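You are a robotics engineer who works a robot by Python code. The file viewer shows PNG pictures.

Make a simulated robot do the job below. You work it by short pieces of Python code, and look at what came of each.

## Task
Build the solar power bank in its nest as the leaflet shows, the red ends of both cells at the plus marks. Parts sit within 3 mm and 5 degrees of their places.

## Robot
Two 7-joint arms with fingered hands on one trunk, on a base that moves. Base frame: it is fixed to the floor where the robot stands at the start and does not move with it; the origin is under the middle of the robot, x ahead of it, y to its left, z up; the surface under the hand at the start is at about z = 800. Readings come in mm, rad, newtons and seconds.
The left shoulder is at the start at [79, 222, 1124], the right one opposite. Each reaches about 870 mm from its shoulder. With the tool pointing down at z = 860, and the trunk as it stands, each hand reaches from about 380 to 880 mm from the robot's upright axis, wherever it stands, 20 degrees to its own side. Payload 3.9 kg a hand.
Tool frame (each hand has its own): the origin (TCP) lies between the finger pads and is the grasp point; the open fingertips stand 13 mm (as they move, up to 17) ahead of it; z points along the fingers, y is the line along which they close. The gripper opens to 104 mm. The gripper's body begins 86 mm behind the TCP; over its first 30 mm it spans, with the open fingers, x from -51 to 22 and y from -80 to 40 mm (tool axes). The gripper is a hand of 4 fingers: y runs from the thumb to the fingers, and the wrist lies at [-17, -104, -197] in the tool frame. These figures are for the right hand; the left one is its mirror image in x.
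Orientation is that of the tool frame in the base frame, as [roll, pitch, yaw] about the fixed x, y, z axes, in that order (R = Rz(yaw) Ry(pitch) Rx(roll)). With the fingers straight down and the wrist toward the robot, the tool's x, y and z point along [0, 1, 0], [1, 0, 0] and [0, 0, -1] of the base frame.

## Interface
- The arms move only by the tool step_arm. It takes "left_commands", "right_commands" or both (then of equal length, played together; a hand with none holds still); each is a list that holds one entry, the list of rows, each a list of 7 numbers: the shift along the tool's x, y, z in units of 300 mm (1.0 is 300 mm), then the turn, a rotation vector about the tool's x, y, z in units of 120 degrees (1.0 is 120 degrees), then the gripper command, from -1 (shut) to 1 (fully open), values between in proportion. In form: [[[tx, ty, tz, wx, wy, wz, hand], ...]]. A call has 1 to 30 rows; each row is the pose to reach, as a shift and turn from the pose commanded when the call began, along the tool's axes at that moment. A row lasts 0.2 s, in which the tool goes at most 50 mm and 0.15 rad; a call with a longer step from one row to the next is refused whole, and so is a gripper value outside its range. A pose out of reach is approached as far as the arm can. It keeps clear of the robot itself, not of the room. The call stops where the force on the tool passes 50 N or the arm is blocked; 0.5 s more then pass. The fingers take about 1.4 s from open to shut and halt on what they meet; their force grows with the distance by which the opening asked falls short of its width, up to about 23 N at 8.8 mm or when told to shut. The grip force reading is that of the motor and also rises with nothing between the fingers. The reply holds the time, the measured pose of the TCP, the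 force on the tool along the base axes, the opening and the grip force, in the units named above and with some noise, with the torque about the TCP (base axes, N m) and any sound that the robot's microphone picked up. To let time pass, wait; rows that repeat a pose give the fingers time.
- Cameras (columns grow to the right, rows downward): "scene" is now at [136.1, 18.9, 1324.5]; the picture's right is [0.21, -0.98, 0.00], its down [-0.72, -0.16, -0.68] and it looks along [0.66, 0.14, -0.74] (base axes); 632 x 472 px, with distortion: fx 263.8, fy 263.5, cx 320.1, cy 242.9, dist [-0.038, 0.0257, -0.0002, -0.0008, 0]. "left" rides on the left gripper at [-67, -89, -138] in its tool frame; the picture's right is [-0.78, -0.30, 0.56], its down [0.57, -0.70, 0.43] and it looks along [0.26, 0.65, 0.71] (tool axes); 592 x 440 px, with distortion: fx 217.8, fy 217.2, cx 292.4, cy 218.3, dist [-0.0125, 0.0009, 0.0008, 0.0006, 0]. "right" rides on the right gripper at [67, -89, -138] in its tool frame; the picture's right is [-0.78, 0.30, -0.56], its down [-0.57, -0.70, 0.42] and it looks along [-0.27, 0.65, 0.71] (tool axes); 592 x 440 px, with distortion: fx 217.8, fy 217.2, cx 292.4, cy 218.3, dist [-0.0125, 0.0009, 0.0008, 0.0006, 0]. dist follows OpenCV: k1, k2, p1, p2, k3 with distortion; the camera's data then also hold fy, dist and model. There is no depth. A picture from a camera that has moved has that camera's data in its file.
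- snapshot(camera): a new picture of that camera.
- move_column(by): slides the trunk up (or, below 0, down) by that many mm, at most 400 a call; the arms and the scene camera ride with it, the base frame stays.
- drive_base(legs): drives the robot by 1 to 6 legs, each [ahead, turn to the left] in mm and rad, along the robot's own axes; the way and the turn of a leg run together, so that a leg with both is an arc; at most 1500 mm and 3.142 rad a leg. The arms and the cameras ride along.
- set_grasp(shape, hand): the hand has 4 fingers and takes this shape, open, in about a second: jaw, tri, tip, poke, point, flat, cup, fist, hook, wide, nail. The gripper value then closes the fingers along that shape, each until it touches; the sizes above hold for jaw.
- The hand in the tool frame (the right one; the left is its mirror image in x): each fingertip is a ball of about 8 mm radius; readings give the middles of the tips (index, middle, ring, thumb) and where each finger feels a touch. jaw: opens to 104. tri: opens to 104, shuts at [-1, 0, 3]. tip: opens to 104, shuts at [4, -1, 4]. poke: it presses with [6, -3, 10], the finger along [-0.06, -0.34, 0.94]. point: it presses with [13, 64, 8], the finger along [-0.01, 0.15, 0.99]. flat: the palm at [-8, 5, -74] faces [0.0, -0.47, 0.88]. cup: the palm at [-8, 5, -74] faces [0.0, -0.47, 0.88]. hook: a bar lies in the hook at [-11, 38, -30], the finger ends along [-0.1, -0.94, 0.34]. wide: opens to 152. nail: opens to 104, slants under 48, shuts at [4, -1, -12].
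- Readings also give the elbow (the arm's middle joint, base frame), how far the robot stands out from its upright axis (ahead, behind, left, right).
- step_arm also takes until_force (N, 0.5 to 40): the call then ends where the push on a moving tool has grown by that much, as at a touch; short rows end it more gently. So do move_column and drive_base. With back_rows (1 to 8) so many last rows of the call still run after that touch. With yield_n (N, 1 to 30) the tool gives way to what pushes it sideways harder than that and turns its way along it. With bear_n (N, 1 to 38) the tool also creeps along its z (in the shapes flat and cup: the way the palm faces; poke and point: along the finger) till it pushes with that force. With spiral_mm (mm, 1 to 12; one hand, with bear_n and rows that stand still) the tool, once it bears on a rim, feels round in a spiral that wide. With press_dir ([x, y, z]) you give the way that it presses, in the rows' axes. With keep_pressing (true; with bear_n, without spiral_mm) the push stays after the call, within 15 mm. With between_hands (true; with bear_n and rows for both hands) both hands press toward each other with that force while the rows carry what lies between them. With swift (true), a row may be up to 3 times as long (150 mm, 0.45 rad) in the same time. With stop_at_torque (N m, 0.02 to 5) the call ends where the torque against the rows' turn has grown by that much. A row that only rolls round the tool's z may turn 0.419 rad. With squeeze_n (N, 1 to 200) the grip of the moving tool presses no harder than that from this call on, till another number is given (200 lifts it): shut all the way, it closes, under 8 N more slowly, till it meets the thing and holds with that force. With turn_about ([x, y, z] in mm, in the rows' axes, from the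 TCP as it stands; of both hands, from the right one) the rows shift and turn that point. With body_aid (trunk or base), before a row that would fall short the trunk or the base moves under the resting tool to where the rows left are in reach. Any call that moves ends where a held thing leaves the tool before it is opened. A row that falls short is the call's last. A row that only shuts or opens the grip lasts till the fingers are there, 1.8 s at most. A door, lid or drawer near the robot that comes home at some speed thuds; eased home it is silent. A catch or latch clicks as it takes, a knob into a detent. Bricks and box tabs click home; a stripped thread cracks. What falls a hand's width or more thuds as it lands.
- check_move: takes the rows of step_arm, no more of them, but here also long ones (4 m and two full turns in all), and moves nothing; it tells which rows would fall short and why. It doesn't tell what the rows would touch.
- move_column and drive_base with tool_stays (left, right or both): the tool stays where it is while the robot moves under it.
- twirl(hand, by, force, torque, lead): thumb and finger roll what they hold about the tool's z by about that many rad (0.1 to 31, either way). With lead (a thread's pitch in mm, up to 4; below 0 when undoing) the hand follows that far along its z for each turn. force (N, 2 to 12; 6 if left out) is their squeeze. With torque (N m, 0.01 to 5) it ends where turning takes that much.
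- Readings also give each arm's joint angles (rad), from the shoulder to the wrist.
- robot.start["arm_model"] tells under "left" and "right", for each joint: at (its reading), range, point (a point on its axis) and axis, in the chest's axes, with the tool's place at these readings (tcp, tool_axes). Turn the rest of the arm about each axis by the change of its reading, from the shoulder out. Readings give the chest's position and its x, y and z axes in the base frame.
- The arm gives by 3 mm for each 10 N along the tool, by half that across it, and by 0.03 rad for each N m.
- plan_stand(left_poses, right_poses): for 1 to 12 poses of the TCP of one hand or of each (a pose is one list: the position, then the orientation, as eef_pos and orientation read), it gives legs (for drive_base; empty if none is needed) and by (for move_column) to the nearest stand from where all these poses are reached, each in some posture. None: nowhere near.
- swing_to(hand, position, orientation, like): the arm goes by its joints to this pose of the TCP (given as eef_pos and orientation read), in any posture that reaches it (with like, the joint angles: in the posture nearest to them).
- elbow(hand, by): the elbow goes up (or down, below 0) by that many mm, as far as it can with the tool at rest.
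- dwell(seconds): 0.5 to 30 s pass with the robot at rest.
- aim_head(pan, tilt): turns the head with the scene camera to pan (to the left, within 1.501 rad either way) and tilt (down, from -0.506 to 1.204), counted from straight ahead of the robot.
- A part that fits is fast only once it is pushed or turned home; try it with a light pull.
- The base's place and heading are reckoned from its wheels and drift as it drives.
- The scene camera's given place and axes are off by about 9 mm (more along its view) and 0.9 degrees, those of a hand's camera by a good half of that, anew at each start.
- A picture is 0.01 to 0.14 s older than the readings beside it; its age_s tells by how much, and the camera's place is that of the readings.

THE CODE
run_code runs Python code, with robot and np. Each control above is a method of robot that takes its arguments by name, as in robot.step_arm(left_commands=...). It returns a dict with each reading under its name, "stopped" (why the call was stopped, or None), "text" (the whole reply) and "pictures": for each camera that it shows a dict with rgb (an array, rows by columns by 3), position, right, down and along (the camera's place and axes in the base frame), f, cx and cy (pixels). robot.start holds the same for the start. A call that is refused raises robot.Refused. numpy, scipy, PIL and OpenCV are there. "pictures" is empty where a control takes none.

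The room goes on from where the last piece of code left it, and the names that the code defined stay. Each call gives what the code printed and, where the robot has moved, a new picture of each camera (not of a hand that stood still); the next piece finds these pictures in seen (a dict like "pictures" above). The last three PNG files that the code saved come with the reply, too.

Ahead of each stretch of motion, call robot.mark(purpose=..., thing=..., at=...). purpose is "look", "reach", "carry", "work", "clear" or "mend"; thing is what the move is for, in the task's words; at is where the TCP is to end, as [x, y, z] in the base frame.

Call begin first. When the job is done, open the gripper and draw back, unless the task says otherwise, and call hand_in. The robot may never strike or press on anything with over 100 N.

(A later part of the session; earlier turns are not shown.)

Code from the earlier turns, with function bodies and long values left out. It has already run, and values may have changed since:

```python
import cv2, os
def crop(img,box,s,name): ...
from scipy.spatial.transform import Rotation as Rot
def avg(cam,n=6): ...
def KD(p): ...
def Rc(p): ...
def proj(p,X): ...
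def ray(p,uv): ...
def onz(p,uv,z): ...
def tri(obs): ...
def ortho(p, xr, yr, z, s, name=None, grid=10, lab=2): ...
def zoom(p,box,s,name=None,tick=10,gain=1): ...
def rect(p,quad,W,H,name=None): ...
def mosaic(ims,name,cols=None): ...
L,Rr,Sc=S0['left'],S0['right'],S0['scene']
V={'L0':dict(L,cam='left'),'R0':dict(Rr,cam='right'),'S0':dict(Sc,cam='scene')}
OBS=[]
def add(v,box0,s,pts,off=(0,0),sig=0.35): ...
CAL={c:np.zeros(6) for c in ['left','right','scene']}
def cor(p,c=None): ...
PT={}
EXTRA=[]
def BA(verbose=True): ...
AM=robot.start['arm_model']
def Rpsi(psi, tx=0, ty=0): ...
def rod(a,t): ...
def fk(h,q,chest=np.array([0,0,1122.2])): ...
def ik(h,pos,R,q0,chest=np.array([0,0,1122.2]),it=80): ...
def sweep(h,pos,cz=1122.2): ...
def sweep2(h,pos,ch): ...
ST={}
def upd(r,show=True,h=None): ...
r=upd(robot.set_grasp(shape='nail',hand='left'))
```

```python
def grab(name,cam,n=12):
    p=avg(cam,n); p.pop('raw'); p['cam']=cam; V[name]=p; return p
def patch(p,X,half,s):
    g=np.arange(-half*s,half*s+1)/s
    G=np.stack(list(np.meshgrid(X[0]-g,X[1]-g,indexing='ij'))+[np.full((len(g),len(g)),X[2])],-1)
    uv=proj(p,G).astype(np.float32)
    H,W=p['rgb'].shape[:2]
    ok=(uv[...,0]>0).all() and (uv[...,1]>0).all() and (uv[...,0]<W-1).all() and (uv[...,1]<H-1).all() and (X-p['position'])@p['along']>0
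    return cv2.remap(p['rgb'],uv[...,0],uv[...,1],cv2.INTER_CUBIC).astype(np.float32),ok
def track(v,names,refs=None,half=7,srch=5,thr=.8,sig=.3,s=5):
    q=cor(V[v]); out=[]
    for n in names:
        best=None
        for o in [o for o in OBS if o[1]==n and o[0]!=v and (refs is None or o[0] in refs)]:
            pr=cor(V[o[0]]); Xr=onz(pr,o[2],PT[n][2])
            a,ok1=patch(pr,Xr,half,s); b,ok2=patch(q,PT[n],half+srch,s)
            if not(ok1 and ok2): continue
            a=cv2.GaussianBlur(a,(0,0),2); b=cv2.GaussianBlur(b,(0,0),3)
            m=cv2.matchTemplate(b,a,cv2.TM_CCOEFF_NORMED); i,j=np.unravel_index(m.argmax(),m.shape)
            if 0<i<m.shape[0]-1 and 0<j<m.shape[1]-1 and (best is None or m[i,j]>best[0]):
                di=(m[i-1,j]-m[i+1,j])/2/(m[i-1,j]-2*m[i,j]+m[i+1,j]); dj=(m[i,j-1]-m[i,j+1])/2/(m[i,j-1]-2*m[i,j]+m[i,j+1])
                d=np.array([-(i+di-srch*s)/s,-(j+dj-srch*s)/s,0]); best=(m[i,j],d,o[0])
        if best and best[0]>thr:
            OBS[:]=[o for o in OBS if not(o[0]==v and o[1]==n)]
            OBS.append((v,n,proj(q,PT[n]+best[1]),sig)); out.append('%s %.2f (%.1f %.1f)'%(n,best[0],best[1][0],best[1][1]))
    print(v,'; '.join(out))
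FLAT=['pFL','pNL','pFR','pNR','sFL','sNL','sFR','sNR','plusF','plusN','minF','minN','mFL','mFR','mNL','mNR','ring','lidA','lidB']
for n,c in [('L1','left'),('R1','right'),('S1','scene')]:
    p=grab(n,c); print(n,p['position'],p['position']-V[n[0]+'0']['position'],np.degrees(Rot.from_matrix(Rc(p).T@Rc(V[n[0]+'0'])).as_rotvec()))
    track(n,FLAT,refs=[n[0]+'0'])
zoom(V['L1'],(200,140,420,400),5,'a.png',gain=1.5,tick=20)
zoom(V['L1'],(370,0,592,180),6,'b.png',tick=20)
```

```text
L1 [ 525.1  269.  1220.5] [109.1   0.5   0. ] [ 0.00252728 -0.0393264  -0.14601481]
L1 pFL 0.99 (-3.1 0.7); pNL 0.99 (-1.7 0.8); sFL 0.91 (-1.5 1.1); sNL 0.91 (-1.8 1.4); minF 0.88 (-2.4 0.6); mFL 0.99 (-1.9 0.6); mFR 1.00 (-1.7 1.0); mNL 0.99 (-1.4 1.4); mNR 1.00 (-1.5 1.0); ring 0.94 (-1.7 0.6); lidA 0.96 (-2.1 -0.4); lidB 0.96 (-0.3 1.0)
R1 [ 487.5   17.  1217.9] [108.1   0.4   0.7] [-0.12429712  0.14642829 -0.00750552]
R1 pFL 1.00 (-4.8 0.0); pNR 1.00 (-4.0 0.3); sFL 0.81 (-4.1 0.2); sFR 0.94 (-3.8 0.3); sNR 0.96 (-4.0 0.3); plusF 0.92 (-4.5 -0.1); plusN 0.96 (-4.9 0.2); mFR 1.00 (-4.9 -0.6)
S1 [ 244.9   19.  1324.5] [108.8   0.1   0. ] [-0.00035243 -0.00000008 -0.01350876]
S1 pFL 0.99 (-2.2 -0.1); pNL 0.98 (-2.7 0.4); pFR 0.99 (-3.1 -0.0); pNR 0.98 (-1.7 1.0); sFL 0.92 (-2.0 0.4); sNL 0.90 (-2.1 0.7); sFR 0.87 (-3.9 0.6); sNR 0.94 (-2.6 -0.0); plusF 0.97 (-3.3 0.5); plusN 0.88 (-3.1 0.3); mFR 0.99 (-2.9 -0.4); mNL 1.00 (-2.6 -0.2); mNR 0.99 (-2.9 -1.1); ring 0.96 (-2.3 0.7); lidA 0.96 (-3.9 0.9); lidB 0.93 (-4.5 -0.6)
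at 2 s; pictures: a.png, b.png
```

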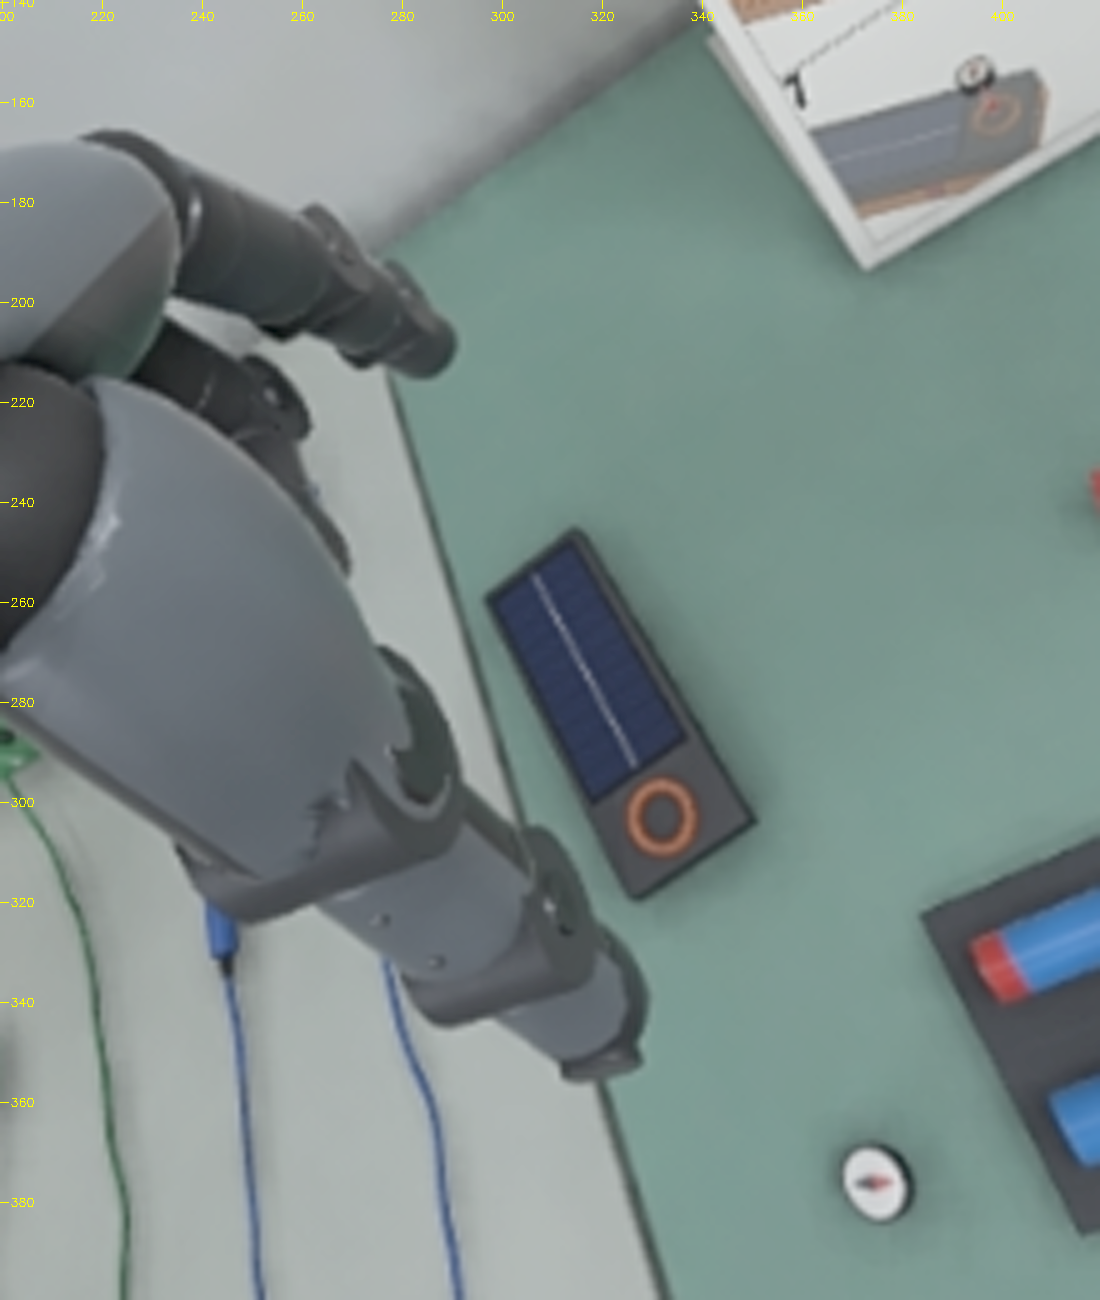

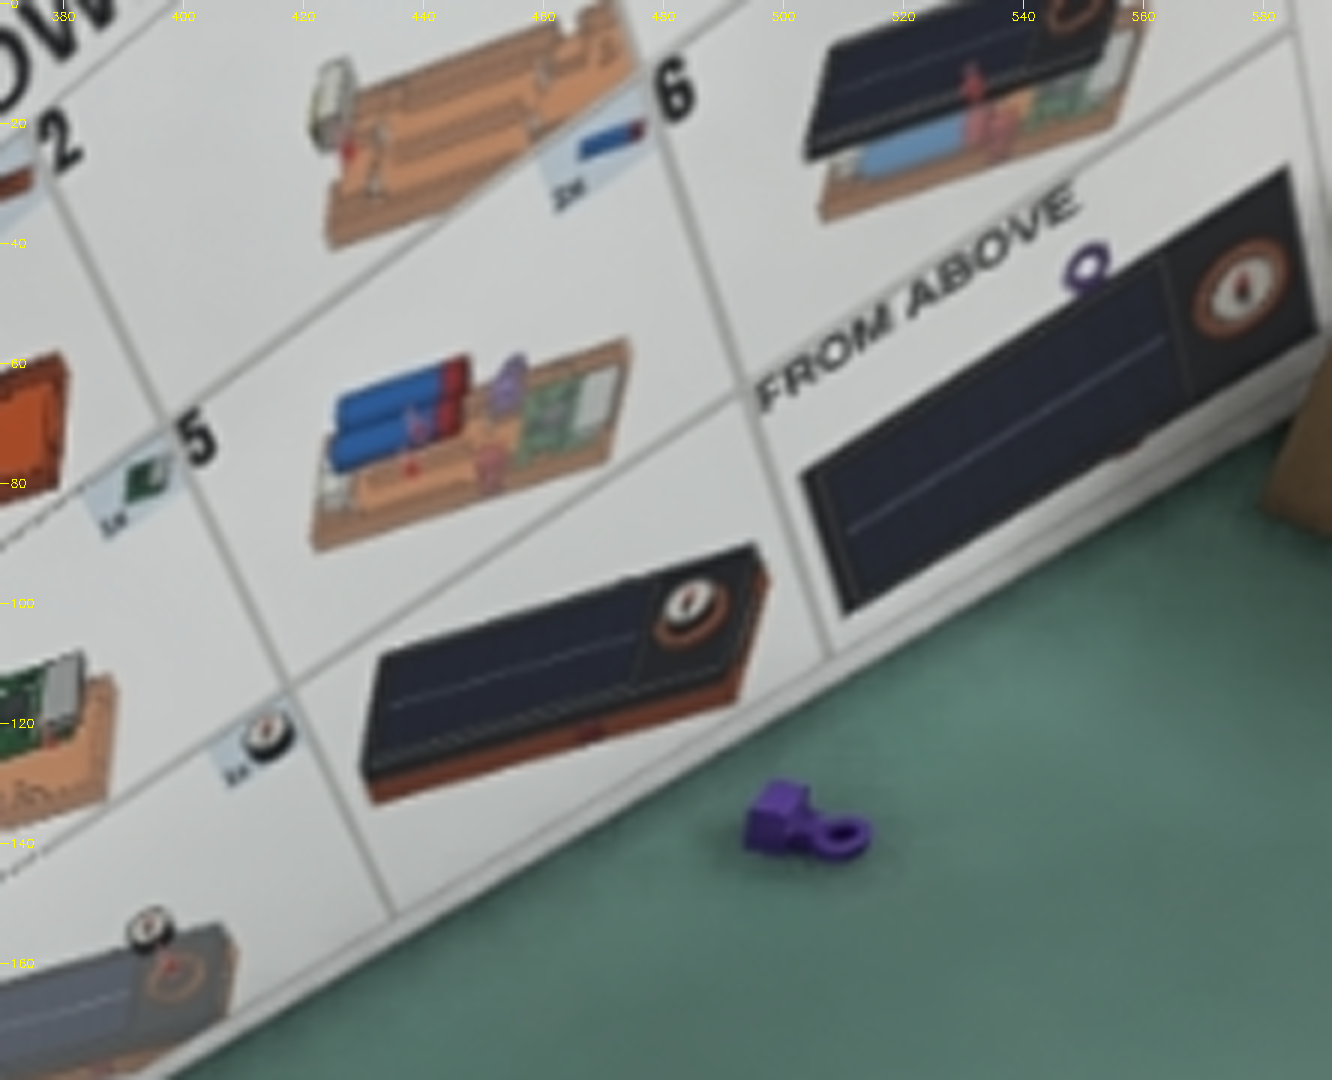

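```python
from scipy.spatial.transform import Slerp
from scipy.interpolate import PchipInterpolator, CubicSpline
CMD={'left':[np.array([614.3,335.9,1082.1]),Rpsi(0),1.0],'right':[np.array([576.8,-50.4,1079.]),Rpsi(0),1.0]}
PSI={'left':0.,'right':0.}
def meas(h): return np.array(ST[h+'_eef_pos']),Rot.from_euler('xyz',ST[h+'_orientation']).as_matrix()
def gv(gap): return float(np.clip(gap/104*2-1,-1,1))
def rowof(h,p,R,g):
    p0,R0,_=CMD[h]
    return list(R0.T@(np.asarray(p,float)-p0)/300)+list(Rot.from_matrix(R0.T@R).as_rotvec()/np.radians(120))+[float(np.clip(g,-1,1))]
def plan(h,wps,n=None,v=30,w=.11,g=None,gspan=(0,1)):
    # wps: list of (x,y,z,psi[,tx,ty]); smooth path with eased ends
    cur=list(CMD[h][0])+[PSI[h]]+list(TILT[h])
    W=np.array([cur]+[list(a)+[0]*(6-len(a)) for a in wps],float)
    d=np.maximum(np.linalg.norm(np.diff(W[:,:3],axis=0),axis=1)/v,np.radians(np.linalg.norm(np.diff(W[:,3:],axis=0),axis=1))/w)+1e-6
    s=np.concatenate([[0],np.cumsum(d)]); f=PchipInterpolator(s,W) if len(W)>2 else (lambda t: W[0]+np.outer(t/s[-1],W[1]-W[0]))
    n=n or max(2,int(np.ceil(s[-1]+2)))
    k=np.arange(n)+.5; vel=np.minimum(1,np.minimum(k,n-k)/2.5); t=np.cumsum(vel)/vel.sum()
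    Q=f(t*s[-1]); g0=CMD[h][2]; g=g0 if g is None else g
    u=np.clip(((np.arange(n)+1)/n-gspan[0])/(gspan[1]-gspan[0]),0,1)
    return [(q,g0+(g-g0)*a) for q,a in zip(Q,u)]
TILT={'left':(0,0),'right':(0,0)}
def rows(h,pl): return [rowof(h,q[:3],Rpsi(*q[3:]),g) for q,g in pl]
def commit(h,pl):
    q,g=pl[-1]; CMD[h]=[q[:3].copy(),Rpsi(*q[3:]),g]; PSI[h]=q[3]; TILT[h]=tuple(q[4:6])
def run(left=None,right=None,show=True,**kw):
    pls={h:p for h,p in(('left',left),('right',right)) if p}
    n=len(next(iter(pls.values())))
    for i in range(0,n,30):
        r=robot.step_arm(**{h+'_commands':[rows(h,p[i:i+30])] for h,p in pls.items()},**kw)
        upd(r,show,h=list(pls)[0] if len(pls)==1 else None)
        for h,p in pls.items():
            commit(h,p[i:i+30])
            if r['stopped'] or kw.get('bear_n') or kw.get('yield_n'): CMD[h][0]=meas(h)[0]
        if r['stopped']: break
    for h in pls: print('   meas-cmd',h,np.round(meas(h)[0]-CMD[h][0],1),np.round(np.degrees(Rot.from_matrix(meas(h)[1]@CMD[h][1].T).as_rotvec()),2),'tips',r[h+'_fingertips'][0],r[h+'_fingertips'][3],'q',r[h+'_joint angles'])
    return r
def chk(left=None,right=None):
    pls={h:p for h,p in(('left',left),('right',right)) if p}
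    r=robot.check_move(**{h+'_commands':[rows(h,p[::-1][::(len(p)+29)//30][::-1])] for h,p in pls.items()}); print(r['text'])
pl=plan('left',[(565,235,900,-15)],n=11,g=gv(30))
pr=plan('right',[(545,-270,960,35)],n=11)
chk(pl,pr)
```

```text
right hand would fall short: row 9, 10, 11 (row 9: joint 7 at its end (1 is at the shoulder); short by 24.0 mm and 0.052 rad; another posture of the arm reaches the last pose; with body_aid the robot looks for a place from which the rows are in reach)
left fingertips at the last pose, as now bent (base frame): [[617.0, 208.0, 897.0], [564.0, 246.0, 944.0], [565.0, 266.0, 950.0], [506.0, 250.0, 899.0]]
right fingertips at the last pose, as now bent (base frame): [[586.0, -227.0, 957.0], [600.0, -245.0, 956.0], [614.0, -265.0, 960.0], [495.0, -305.0, 959.0]]
at 2 s; pictures: scene
```

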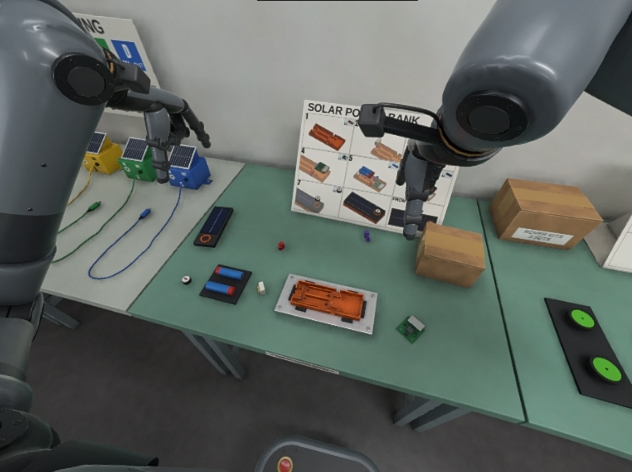

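```python
def chk(left=None,right=None):
    pls={h:p for h,p in(('left',left),('right',right)) if p}
    r=robot.check_move(**{h+'_commands':[rows(h,p[::-1][::(len(p)+29)//30][::-1])] for h,p in pls.items()}); print([l for l in r['text'].split('\n') if 'fingertips' not in l])
for w in [(545,-270,980,20),(545,-270,1000,15),(530,-260,1000,20),(530,-260,1000,10)]:
    pr=plan('right',[w],n=11); print(w); chk(pl,pr)
```

```text
(545, -270, 980, 20)
['every row is in reach']
(545, -270, 1000, 15)
['every row is in reach']
(530, -260, 1000, 20)
['every row is in reach']
(530, -260, 1000, 10)
['every row is in reach']
at 2 s; pictures: scene
```

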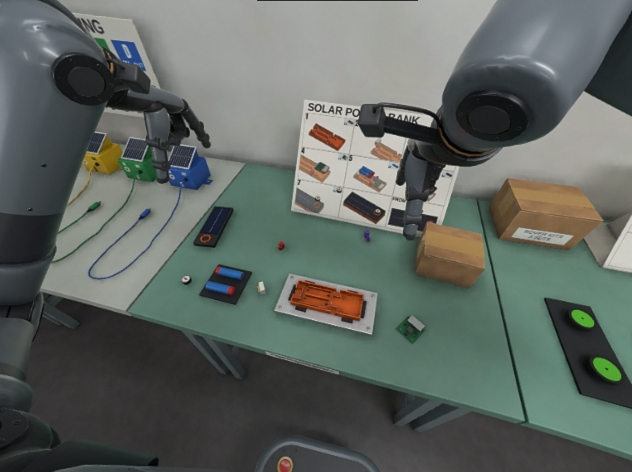

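```python
pl=plan('left',[(558,225,890,-15)],n=11,g=gv(30))
pr=plan('right',[(545,-270,980,20)],n=11)
robot.mark(purpose='reach',thing='lamp',at=[558,225,890])
r=run(pl,pr)
print(r['left_fingertips'])
for n,c in [('L2','left'),('R2','right'),('S2','scene')]:
    p=grab(n,c,16); track(n,FLAT,srch=7)
zoom(V['L2'],(230,190,450,350),6,'a.png',gain=1.3,tick=20)
zoom(V['L2'],(392,100,592,300),6,'b.png',tick=20)
```

```text
left t 6.3 pos [558.1, 223.2, 891.1] psi -14.7 z [-0.001 -0.002 -1.   ] F [0.2, -0.5, -0.1] T [-0.04, 0.02, 0.01] gap 32.5 gf 7.0 stop None
right t 6.3 pos [545.4, -270.3, 980.1] psi 20.0 z [ 0.  0. -1.] F [0.2, 0.1, -0.1] T [-0.02, 0.0, 0.0] gap 103.7 gf 0.0 stop None
   | left joints allow a turn about the tool's z of: [4.014, -1.222] | right joints allow a turn about the tool's z of: [6.109, 0.0]
   meas-cmd left [ 0.1 -1.8  1.1] [-0.1   0.06  0.29] tips [-9.3, 21.4, -12.1] [-0.8, -22.9, -13.4] q [-0.014, 0.539, -0.119, 2.51, 0.489, -1.67, 0.311]
   meas-cmd right [ 0.4 -0.3  0.1] [ 0.01 -0.02  0.01] tips [12.7, 59.1, 2.6] [0.1, -60.0, 1.0] q [1.941, 2.122, -1.957, 2.258, -1.464, 0.834, -3.012]
[[-9.3, 21.4, -12.1], [11.4, -2.9, -46.0], [30.2, -7.1, -55.6], [-0.8, -22.9, -13.4]]
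L2 pFL 0.98 (2.1 -0.6); pNL 0.99 (1.1 -0.5); pFR 0.99 (1.8 -2.8); sFL 0.92 (2.7 -0.5); sNL 0.95 (1.1 -0.2); sFR 0.90 (2.5 -3.6); plusF 0.96 (1.8 -2.0); plusN 0.96 (1.4 -2.3); minF 0.89 (1.9 -1.3); minN 0.90 (2.1 -1.5); mFR 0.89 (1.2 -1.1); mNL 0.99 (2.0 3.0); mNR 0.99 (0.8 -0.5); ring 0.94 (3.1 3.8); lidB 0.98 (3.1 3.9)
R2 pFL 0.99 (-1.6 5.3); pFR 0.98 (-2.0 2.6); pNR 0.98 (-2.0 2.4); sFL 0.80 (-0.8 2.7); sFR 0.92 (-1.0 5.2); sNR 0.83 (-1.5 4.2); minF 0.87 (-2.0 3.2); minN 0.92 (-2.0 4.8)
S2 pFL 1.00 (-2.2 0.3); pNL 0.99 (-2.7 0.5); pFR 1.00 (-3.7 0.1); pNR 0.99 (-3.4 1.4); sFL 0.93 (-2.4 0.6); sNL 0.95 (-1.9 1.1); sFR 0.95 (-2.6 1.5); sNR 0.96 (-2.8 0.5); plusF 0.97 (-3.2 1.2); plusN 0.97 (-3.3 0.6); minF 0.88 (-2.8 -0.3); minN 0.90 (-2.7 0.3); mFR 0.99 (-2.9 0.1); mNL 0.99 (-2.4 -0.6); mNR 0.99 (-2.8 -0.6); lidA 0.99 (-3.8 0.9)
at 6 s; pictures: scene, right, left, a.png, b.png
```

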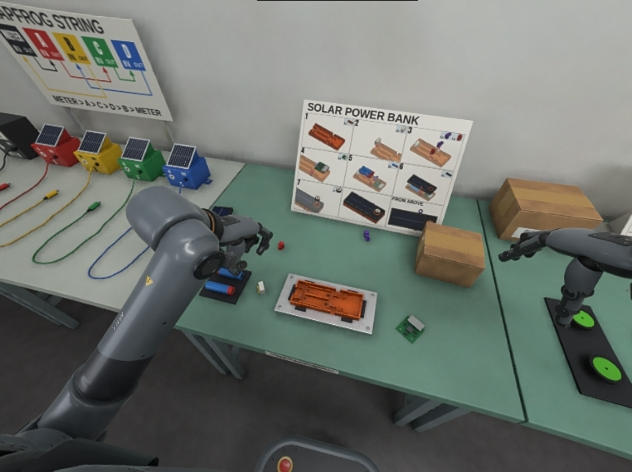

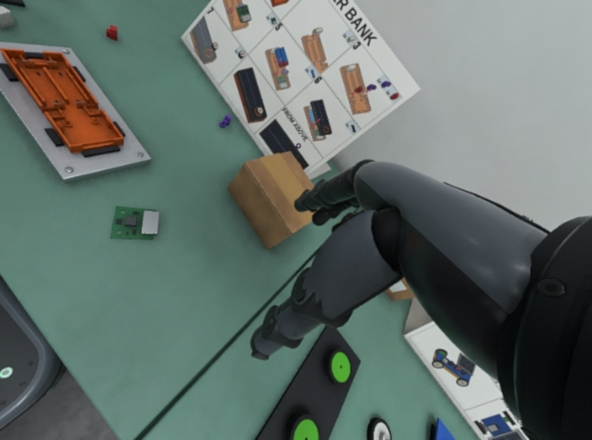

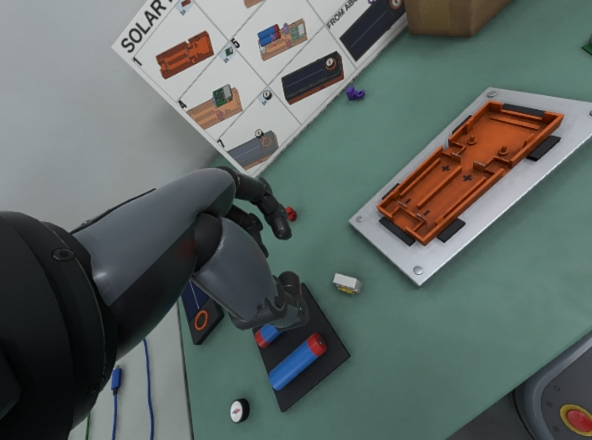

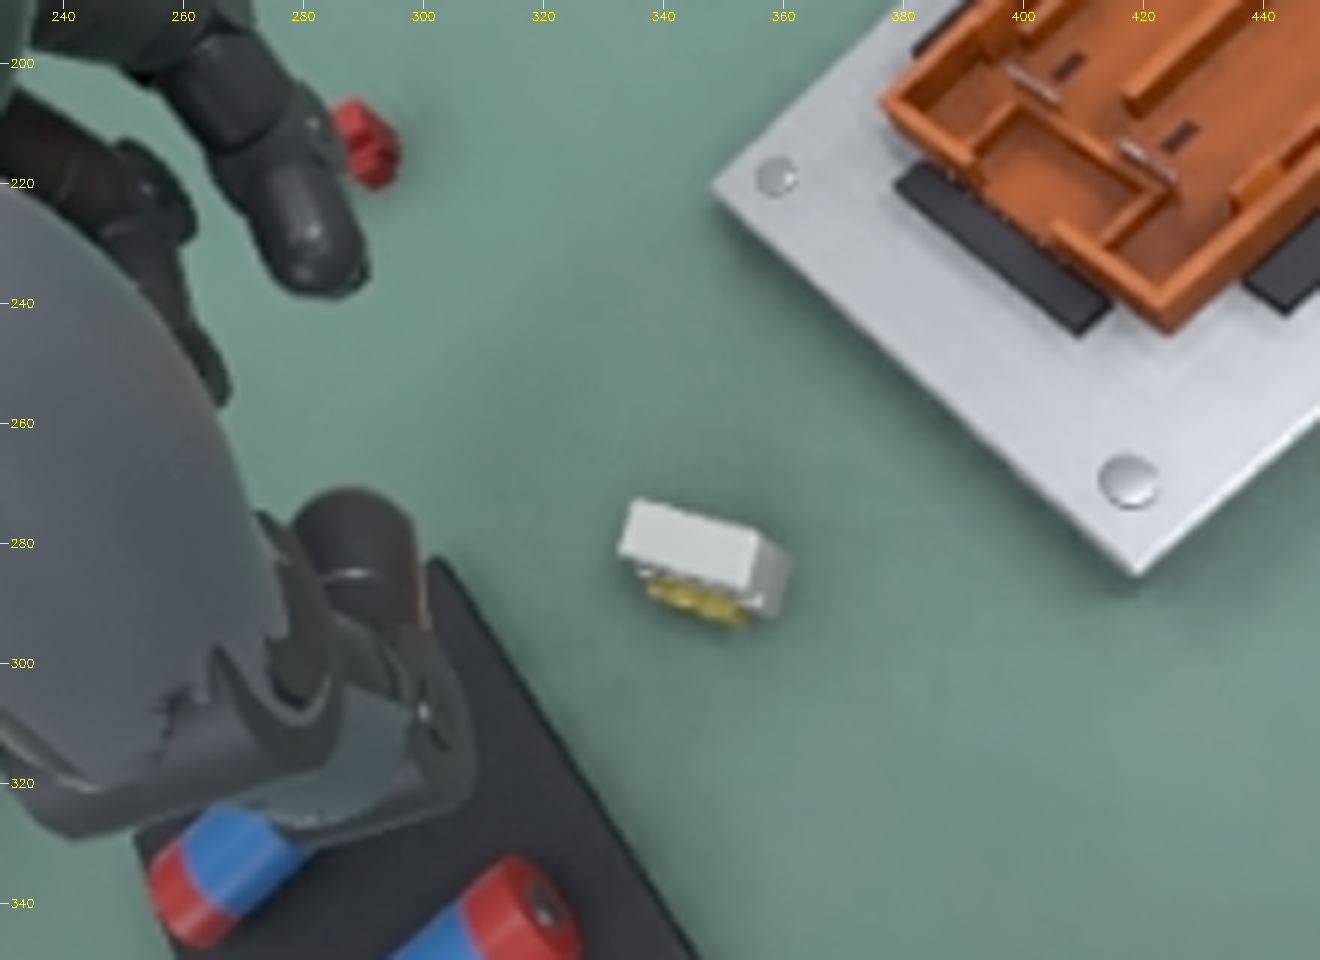

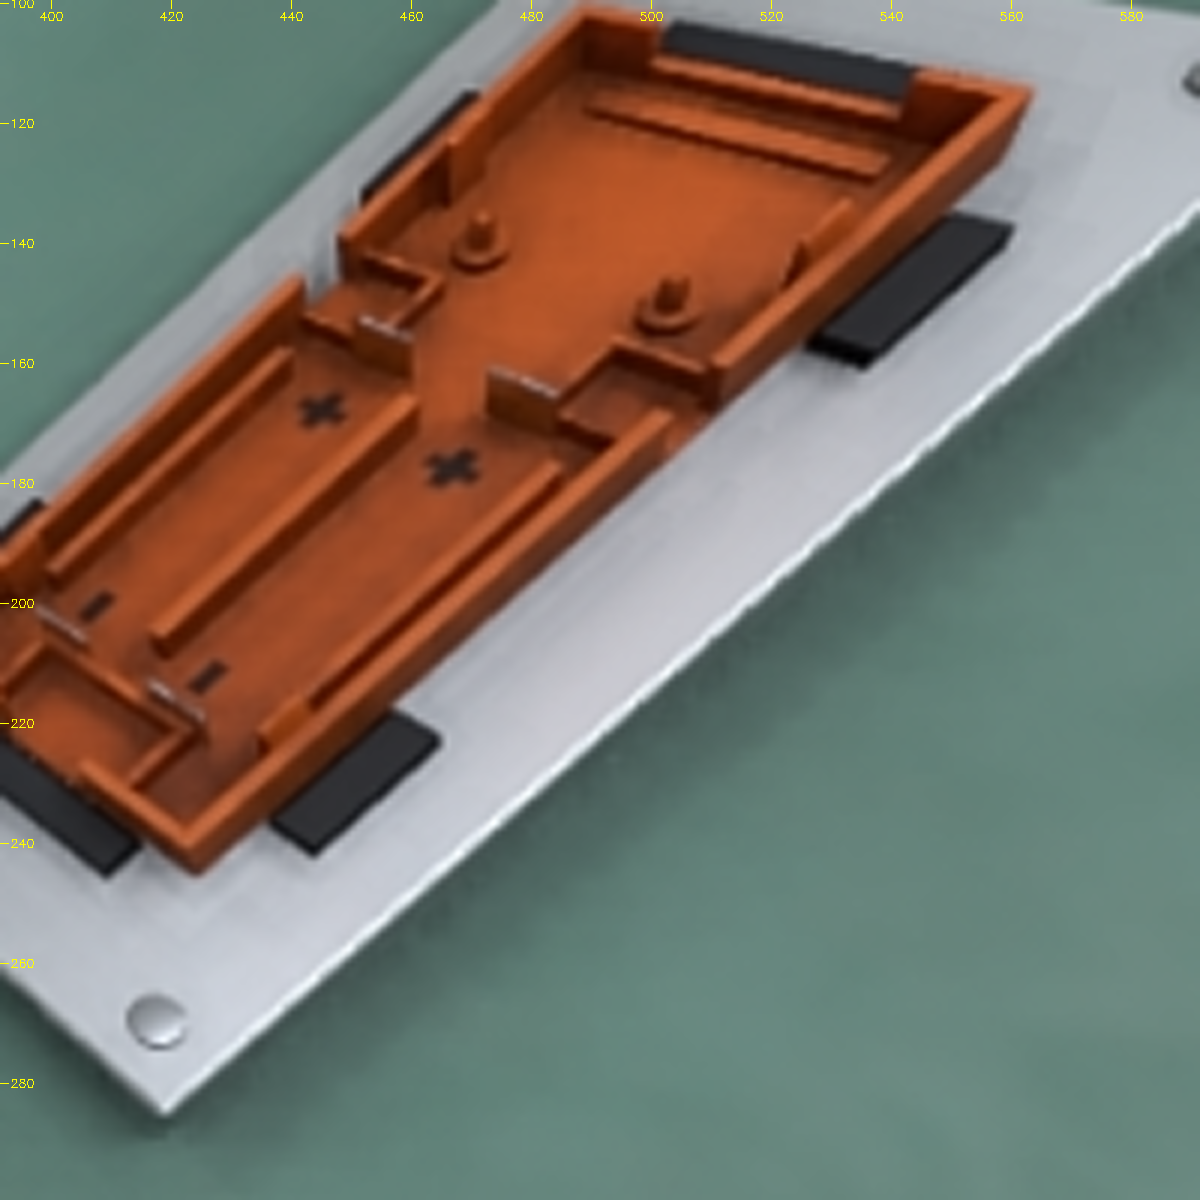

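```python
from scipy.sparse import lil_matrix
VD={}; EP=np.zeros(3)
def cor(p,c=None,d=None,ep=None):
    c=CAL[p['cam']] if c is None else c
    d=VD.get(p.get('name'),np.zeros(6)) if d is None else d
    R=Rc(p); pos=np.array(p['position'],float)
    if p.get('name','')[1:]=='0':
        e=EP if ep is None else ep; Q=rod([0,0,1.],e[2]); pos=Q@pos+[e[0],e[1],0]; R=R@Q.T
    q=dict(p); q['position']=pos+R.T@c[:3]+d[:3]
    R2=Rot.from_rotvec(c[3:]).as_matrix().T@R@Rot.from_rotvec(d[3:]).as_matrix().T
    q['right'],q['down'],q['along']=R2; return q
for k in V: V[k]['name']=k
def grab(name,cam,n=16):
    p=avg(cam,n); p.pop('raw'); p['cam']=cam; p['name']=name; p['st']=dict(ST); V[name]=p; return p
for k in ['L2','R2','S2']: V[k]['st']=dict(ST)
def BA(verbose=True,showv=None):
    cnt={}
    for o in OBS: cnt[o[1]]=cnt.get(o[1],0)+1
    names=sorted(n for n in cnt if cnt[n]>1); ix={n:i for i,n in enumerate(names)}
    for n in names:
        if n not in PT: PT[n]=tri([(cor(V[o[0]]),o[2]) for o in OBS if o[1]==n])[0]
    cams=list(CAL); vs=sorted({o[0] for o in OBS if o[1] in ix})
    byv={v:[o for o in OBS if o[0]==v and o[1] in ix] for v in vs}
    idx={v:np.array([ix[o[1]] for o in byv[v]]) for v in vs}; uv={v:np.array([o[2] for o in byv[v]]) for v in vs}; sg={v:np.array([o[3] for o in byv[v]])[:,None] for v in vs}
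    n0=21; n1=n0+6*len(vs); N=n1+3*len(names)
    x=np.concatenate([CAL[c] for c in cams]+[EP]+[VD.get(v,np.zeros(6)) for v in vs]+[PT[n] for n in names])
    def rv(x,k):
        v=vs[k]; ci=cams.index(V[v]['cam'])
        q=cor(V[v],x[6*ci:6*ci+6],x[n0+6*k:n0+6*k+6],x[18:21])
        return ((proj(q,x[n1:].reshape(-1,3)[idx[v]])-uv[v])/sg[v]).ravel()
    def rex(x):
        D=dict(zip(names,x[n1:].reshape(-1,3))); C={c:x[6*i:6*i+6] for i,c in enumerate(cams)}
        return np.concatenate([np.atleast_1d(e(D,C)) for e in EXTRA])
    prior=np.concatenate([np.array([4,4,7,.009,.009,.009])*(1 if c=='scene' else .55) for c in cams]+[[4,2,.004]]+[[.5,.5,.5,.0012,.0012,.0012]]*len(vs))
    for it in range(5):
        H=np.zeros((N,N)); g=np.zeros(N)
        for k,v in enumerate(vs):
            r0=rv(x,k); ci=cams.index(V[v]['cam']); J=np.zeros((len(r0),N))
            for j in list(range(6*ci,6*ci+6))+[18,19,20]+list(range(n0+6*k,n0+6*k+6)):
                e=prior[j]*1e-3; y=x.copy(); y[j]+=e; J[:,j]=(rv(y,k)-r0)/e
            for a in range(3):
                y=x.copy(); y[n1+a::3]+=1e-3; dr=(rv(y,k)-r0)/1e-3
                J[np.arange(len(r0)),n1+3*np.repeat(idx[v],2)+a]=dr
            w=1/np.sqrt(1+(r0/1.5)**2); H+=J.T@(J*w[:,None]); g+=J.T@(w*r0)
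        r0=rex(x); J=np.zeros((len(r0),N))
        for j in list(range(18))+list(range(n1,N)):
            e=1e-4 if j>=18 or j%6<3 else 1e-6; y=x.copy(); y[j]+=e; J[:,j]=(rex(y)-r0)/e
        H+=J.T@J; g+=J.T@r0
        H[np.arange(n1),np.arange(n1)]+=1/prior**2; g[:n1]+=x[:n1]/prior**2
        H[np.arange(n1,N),np.arange(n1,N)]+=1e-5
        x=x-np.linalg.solve(H,g)
    for i,c in enumerate(cams): CAL[c]=x[6*i:6*i+6]
    EP[:]=x[18:21]
    for k,v in enumerate(vs): VD[v]=x[n0+6*k:n0+6*k+6]
    for n,X in zip(names,x[n1:].reshape(-1,3)): PT[n]=X
    sd=np.sqrt(np.diag(np.linalg.inv(H))); SD.update(dict(zip(names,sd[n1:].reshape(-1,3))))
    if verbose:
        for i,c in enumerate(cams): print(c,np.round(CAL[c][:3],2),np.round(np.degrees(CAL[c][3:]),2),'sd',np.round(sd[6*i:6*i+3],2),np.round(np.degrees(sd[6*i+3:6*i+6]),2))
        for v in (showv or vs):
            q=cor(V[v]); e={o[1]:proj(q,PT[o[1]])-o[2] for o in byv[v]}
            print(v,'rms %.2f'%np.sqrt(np.mean(np.square(list(e.values())))),'d',np.round(VD[v][:3],1),np.round(np.degrees(VD[v][3:]),2),{k:np.round(a,1).tolist() for k,a in e.items() if np.abs(a).max()>.8})
    return names
SD={}
add('L2',(230,190),6,dict(la1=(637,497),la2=(759,529),la3=(749,591),la4=(617,555),shFL=(879,98),pFL=(710,186),pNL=(1137,579),sFL=(776,176),sNL=(1128,481)))
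add('L2',(392,100),6,dict(shFR=(583,6),shNR=(1034,88),plusF=(322,411),plusN=(453,468),minF=(96,607),minN=(209,678)))
nm=BA(); print(EP)
for n in nm: print(n,np.round(PT[n],1),np.round(SD[n],1))
zoom(V['L2'],(370,175,460,255),14,'a.png',gain=1.3)
zoom(V['L2'],(430,95,570,190),10,'b.png',gain=1.3)
mosaic([zoom(V['S2'],(205,205,300,305),9,gain=1.5),zoom(V['L2'],(335,75,380,110),10)],'c.png')
```

```text
left [-0.02 -0.9  -4.41] [ 0.24  0.33 -0.59] sd [1.43 1.5  2.06] [0.15 0.13 0.11]
right [-1.19  1.65  2.63] [ 0.06 -0.03 -0.43] sd [1.48 1.42 2.21] [0.13 0.17 0.12]
scene [ 2.32 -5.29  6.69] [-0.47  0.84 -0.06] sd [2.01 2.01 2.3 ] [0.17 0.17 0.13]
L0 rms 0.19 d [0.3 0.1 0.1] [ 0.01 -0.03 -0.03] {}
L1 rms 0.20 d [ 0.  -0.2  0.1] [-0.03 -0.    0.09] {}
L2 rms 0.29 d [-0.4  0.1 -0.1] [-0.01  0.03 -0.06] {'mFR': [-1.1, 0.4], 'mNL': [0.9, 0.1]}
R0 rms 0.18 d [-0.4 -0.1 -0.2] [-0.03  0.05  0.06] {}
R1 rms 0.17 d [ 0.4 -0.   0. ] [ 0.   -0.06 -0.04] {}
R2 rms 0.22 d [-0.1  0.1  0.1] [0.01 0.02 0.  ] {}
S0 rms 0.18 d [ 0.1  0.  -0.1] [-0.    0.01 -0.  ] {}
S1 rms 0.21 d [-0.  0.  0.] [ 0.01 -0.   -0.01] {}
S2 rms 0.17 d [ 0.  -0.1  0.1] [-0.02 -0.01  0.01] {}
[-1.11347257 -0.04578672  0.00027381]
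b1 [516.  -92.9 799. ] [2.7 1.9 5. ]
b2 [ 490.2 -128.4  797.2] [2.4 2.  4.6]
btn [680.4 204.8 817.2] [2.3 1.6 3. ]
comp [531.6 392.3 809. ] [2.1 1.9 3.3]
eye [769.2  -7.9 817.4] [2.7 1.9 3.2]
eyer [753.3 -13.3 808.5] [2.6 1.9 3.2]
h1 [ 519.3 -104.9  796.2] [2.7 2.  5.1]
h2 [ 501.1 -126.6  798.4] [2.5 2.  4.8]
la1 [558.8 210.9 817.9] [1.8 1.4 2.7]
la2 [539.4 199.2 817.8] [1.7 1.4 2.7]
la3 [534.7 207.6 814.8] [1.7 1.4 2.7]
la4 [554.3 220.3 816.6] [1.8 1.5 2.7]
lidA [781.6 419.7 810.2] [2.3 2.  2.7]
lidB [679.3 408.9 812.3] [2.  1.8 2.4]
mFL [591.9 341.2 802.4] [1.8 1.5 2.2]
mFR [587.6 250.7 802.4] [1.7 1.4 2.2]
mNL [502.3 344.1 802.4] [1.7 1.5 2.2]
mNR [498.3 254.5 802.3] [1.7 1.4 2.2]
minF [560.  105.3 814. ] [1.6 1.3 2.2]
minN [537.9 106.6 813.9] [1.6 1.3 2.1]
pFL [597.5 159.7 810.5] [1.6 1.4 2.1]
pFR [587.8 -49.4 810.4] [1.5 1.4 2.1]
pNL [498.5 164.3 810.4] [1.6 1.4 2.1]
pNR [488.  -45.1 810.4] [1.6 1.3 2.1]
plusF [556.3  57.6 813.7] [1.6 1.3 2.2]
plusN [534.   58.6 813.6] [1.6 1.3 2.2]
ring [656.3 406.3 815.5] [1.9 1.7 2.4]
sFL [588.4 150.8 810.3] [1.6 1.4 2.2]
sFR [578.7 -38.5 811.6] [1.5 1.3 2.1]
sNL [508.2 154.5 811.1] [1.6 1.4 2.2]
sNR [499.4 -35.2 811.1] [1.6 1.3 2.2]
shFL [574.8 130.8 826.2] [1.7 1.4 2.4]
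shFR [568.4 -18.4 824.4] [1.6 1.5 2.3]
shNL [518.3 133.5 825.1] [1.6 1.4 2.4]
shNR [510.9 -15.  825.4] [1.6 1.5 2.3]
u1 [ 537.8 -116.7  805.2] [3.  2.1 5.2]
u2 [ 549.7 -125.7  808.7] [3.2 2.2 5.3]
u3 [ 531.1 -152.7  806.4] [2.9 2.3 5. ]
u4 [ 518.9 -143.4  803.8] [2.7 2.2 4.9]
at 6 s; pictures: a.png, b.png, c.png
```

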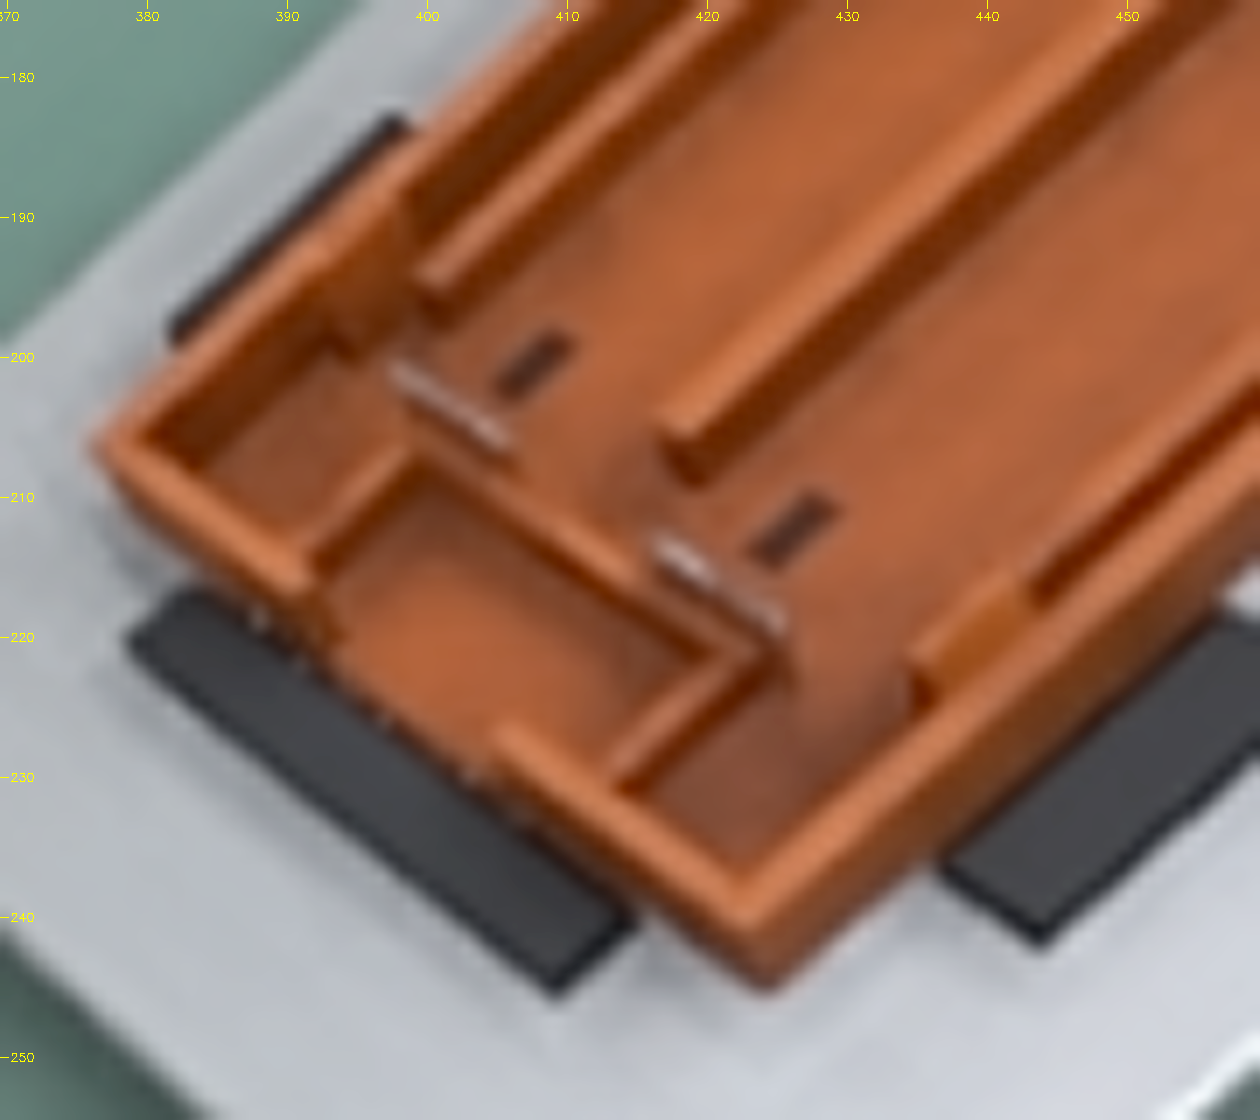

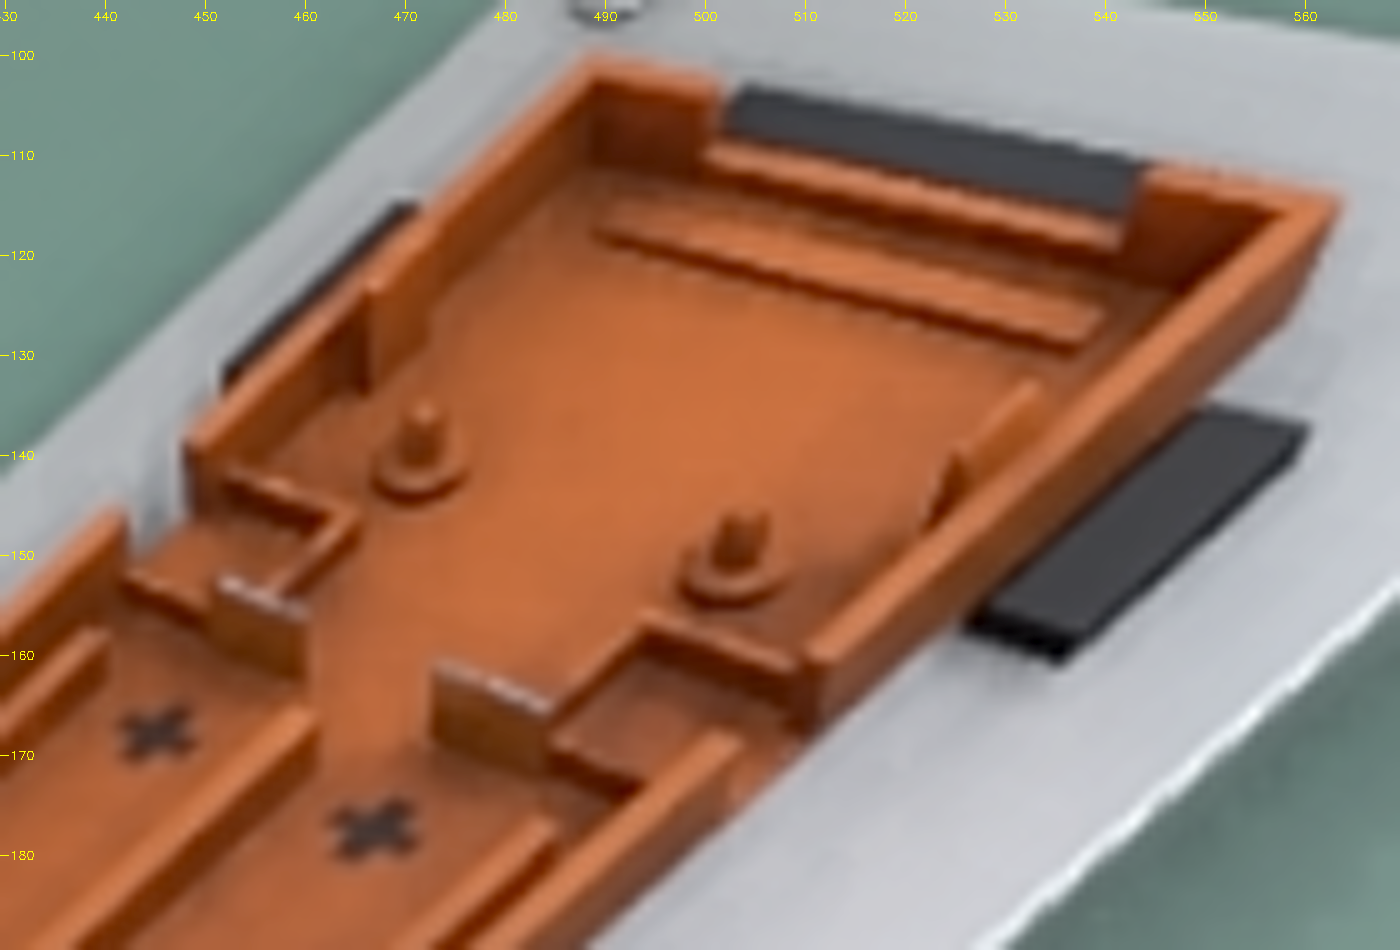

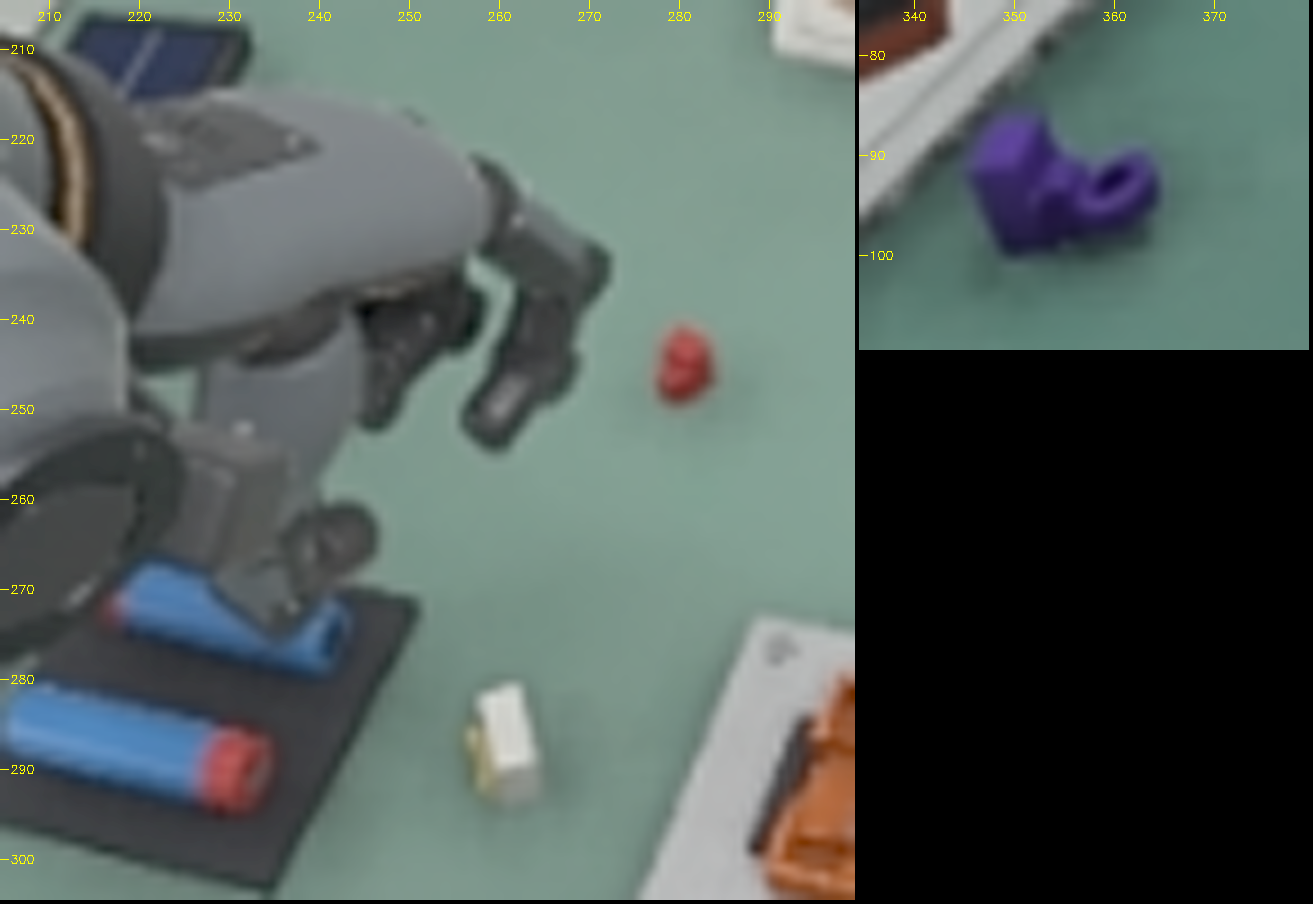

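```python
def frame(o,th): 
    return lambda P: np.asarray(P,float)@rod([0,0,1.],np.radians(th)).T+np.asarray(o,float)
def orthof(p,F,ar,br,z,s,grid=5,lab=2,gain=1.,dots=True):
    H=int((ar[1]-ar[0])*s);W=int((br[1]-br[0])*s)
    xs=ar[1]-(np.arange(H))/s; ys=br[1]-(np.arange(W))/s
    X=F(np.stack(list(np.meshgrid(xs,ys,indexing='ij'))+[np.full((H,W),float(z))],-1))
    uv=proj(cor(p),X).astype(np.float32)
    im=cv2.remap(p['rgb'],uv[...,0],uv[...,1],cv2.INTER_CUBIC)
    im=np.clip(255*(im/255.)**(1/gain),0,255).astype(np.uint8)
    for x in np.arange(np.ceil(ar[0]/grid)*grid,ar[1],grid):
        r=int(round((ar[1]-x)*s)); cv2.line(im,(0,r),(8,r),(0,255,255),1)
        if round(x/grid)%lab==0: cv2.putText(im,'%g'%x,(10,r+4),0,.4,(0,255,255),1)
        if dots:
          for y in np.arange(np.ceil(br[0]/grid)*grid,br[1],grid): cv2.circle(im,(int(round((br[1]-y)*s)),r),1,(0,255,255),-1)
    for y in np.arange(np.ceil(br[0]/grid)*grid,br[1],grid):
        c=int(round((br[1]-y)*s)); cv2.line(im,(c,0),(c,8),(0,255,255),1)
        if round(y/grid)%lab==0: cv2.putText(im,'%g'%y,(c-10,20),0,.4,(0,255,255),1)
    return im
def nestframe():
    c=np.mean([PT[k] for k in ['pFL','pNL','pFR','pNR']],0)
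    d=PT['pFL']+PT['pNL']-PT['pFR']-PT['pNR']; th=np.degrees(np.arctan2(-d[0],d[1]))
    return c,th
NC,NTH=nestframe(); print(NC,NTH); FS=frame(NC,NTH)
mosaic([orthof(V['L2'],FS,(-34,34),(-80,80),15,8.5,gain=1.3),orthof(V['L2'],FS,(-34,34),(-80,80),7,8.5,gain=1.3)],'a.png',1)
mosaic([orthof(V['L0'],FS,(-34,34),(-80,80),7,8.5,gain=1.3),orthof(V['R1'],FS,(-34,34),(-80,80),7,8.5,gain=1.3)],'b.png',1)
```

```text
[542.96171546  57.3828103  810.42673022] -2.7601545057254935
at 6 s; pictures: a.png, b.png
```

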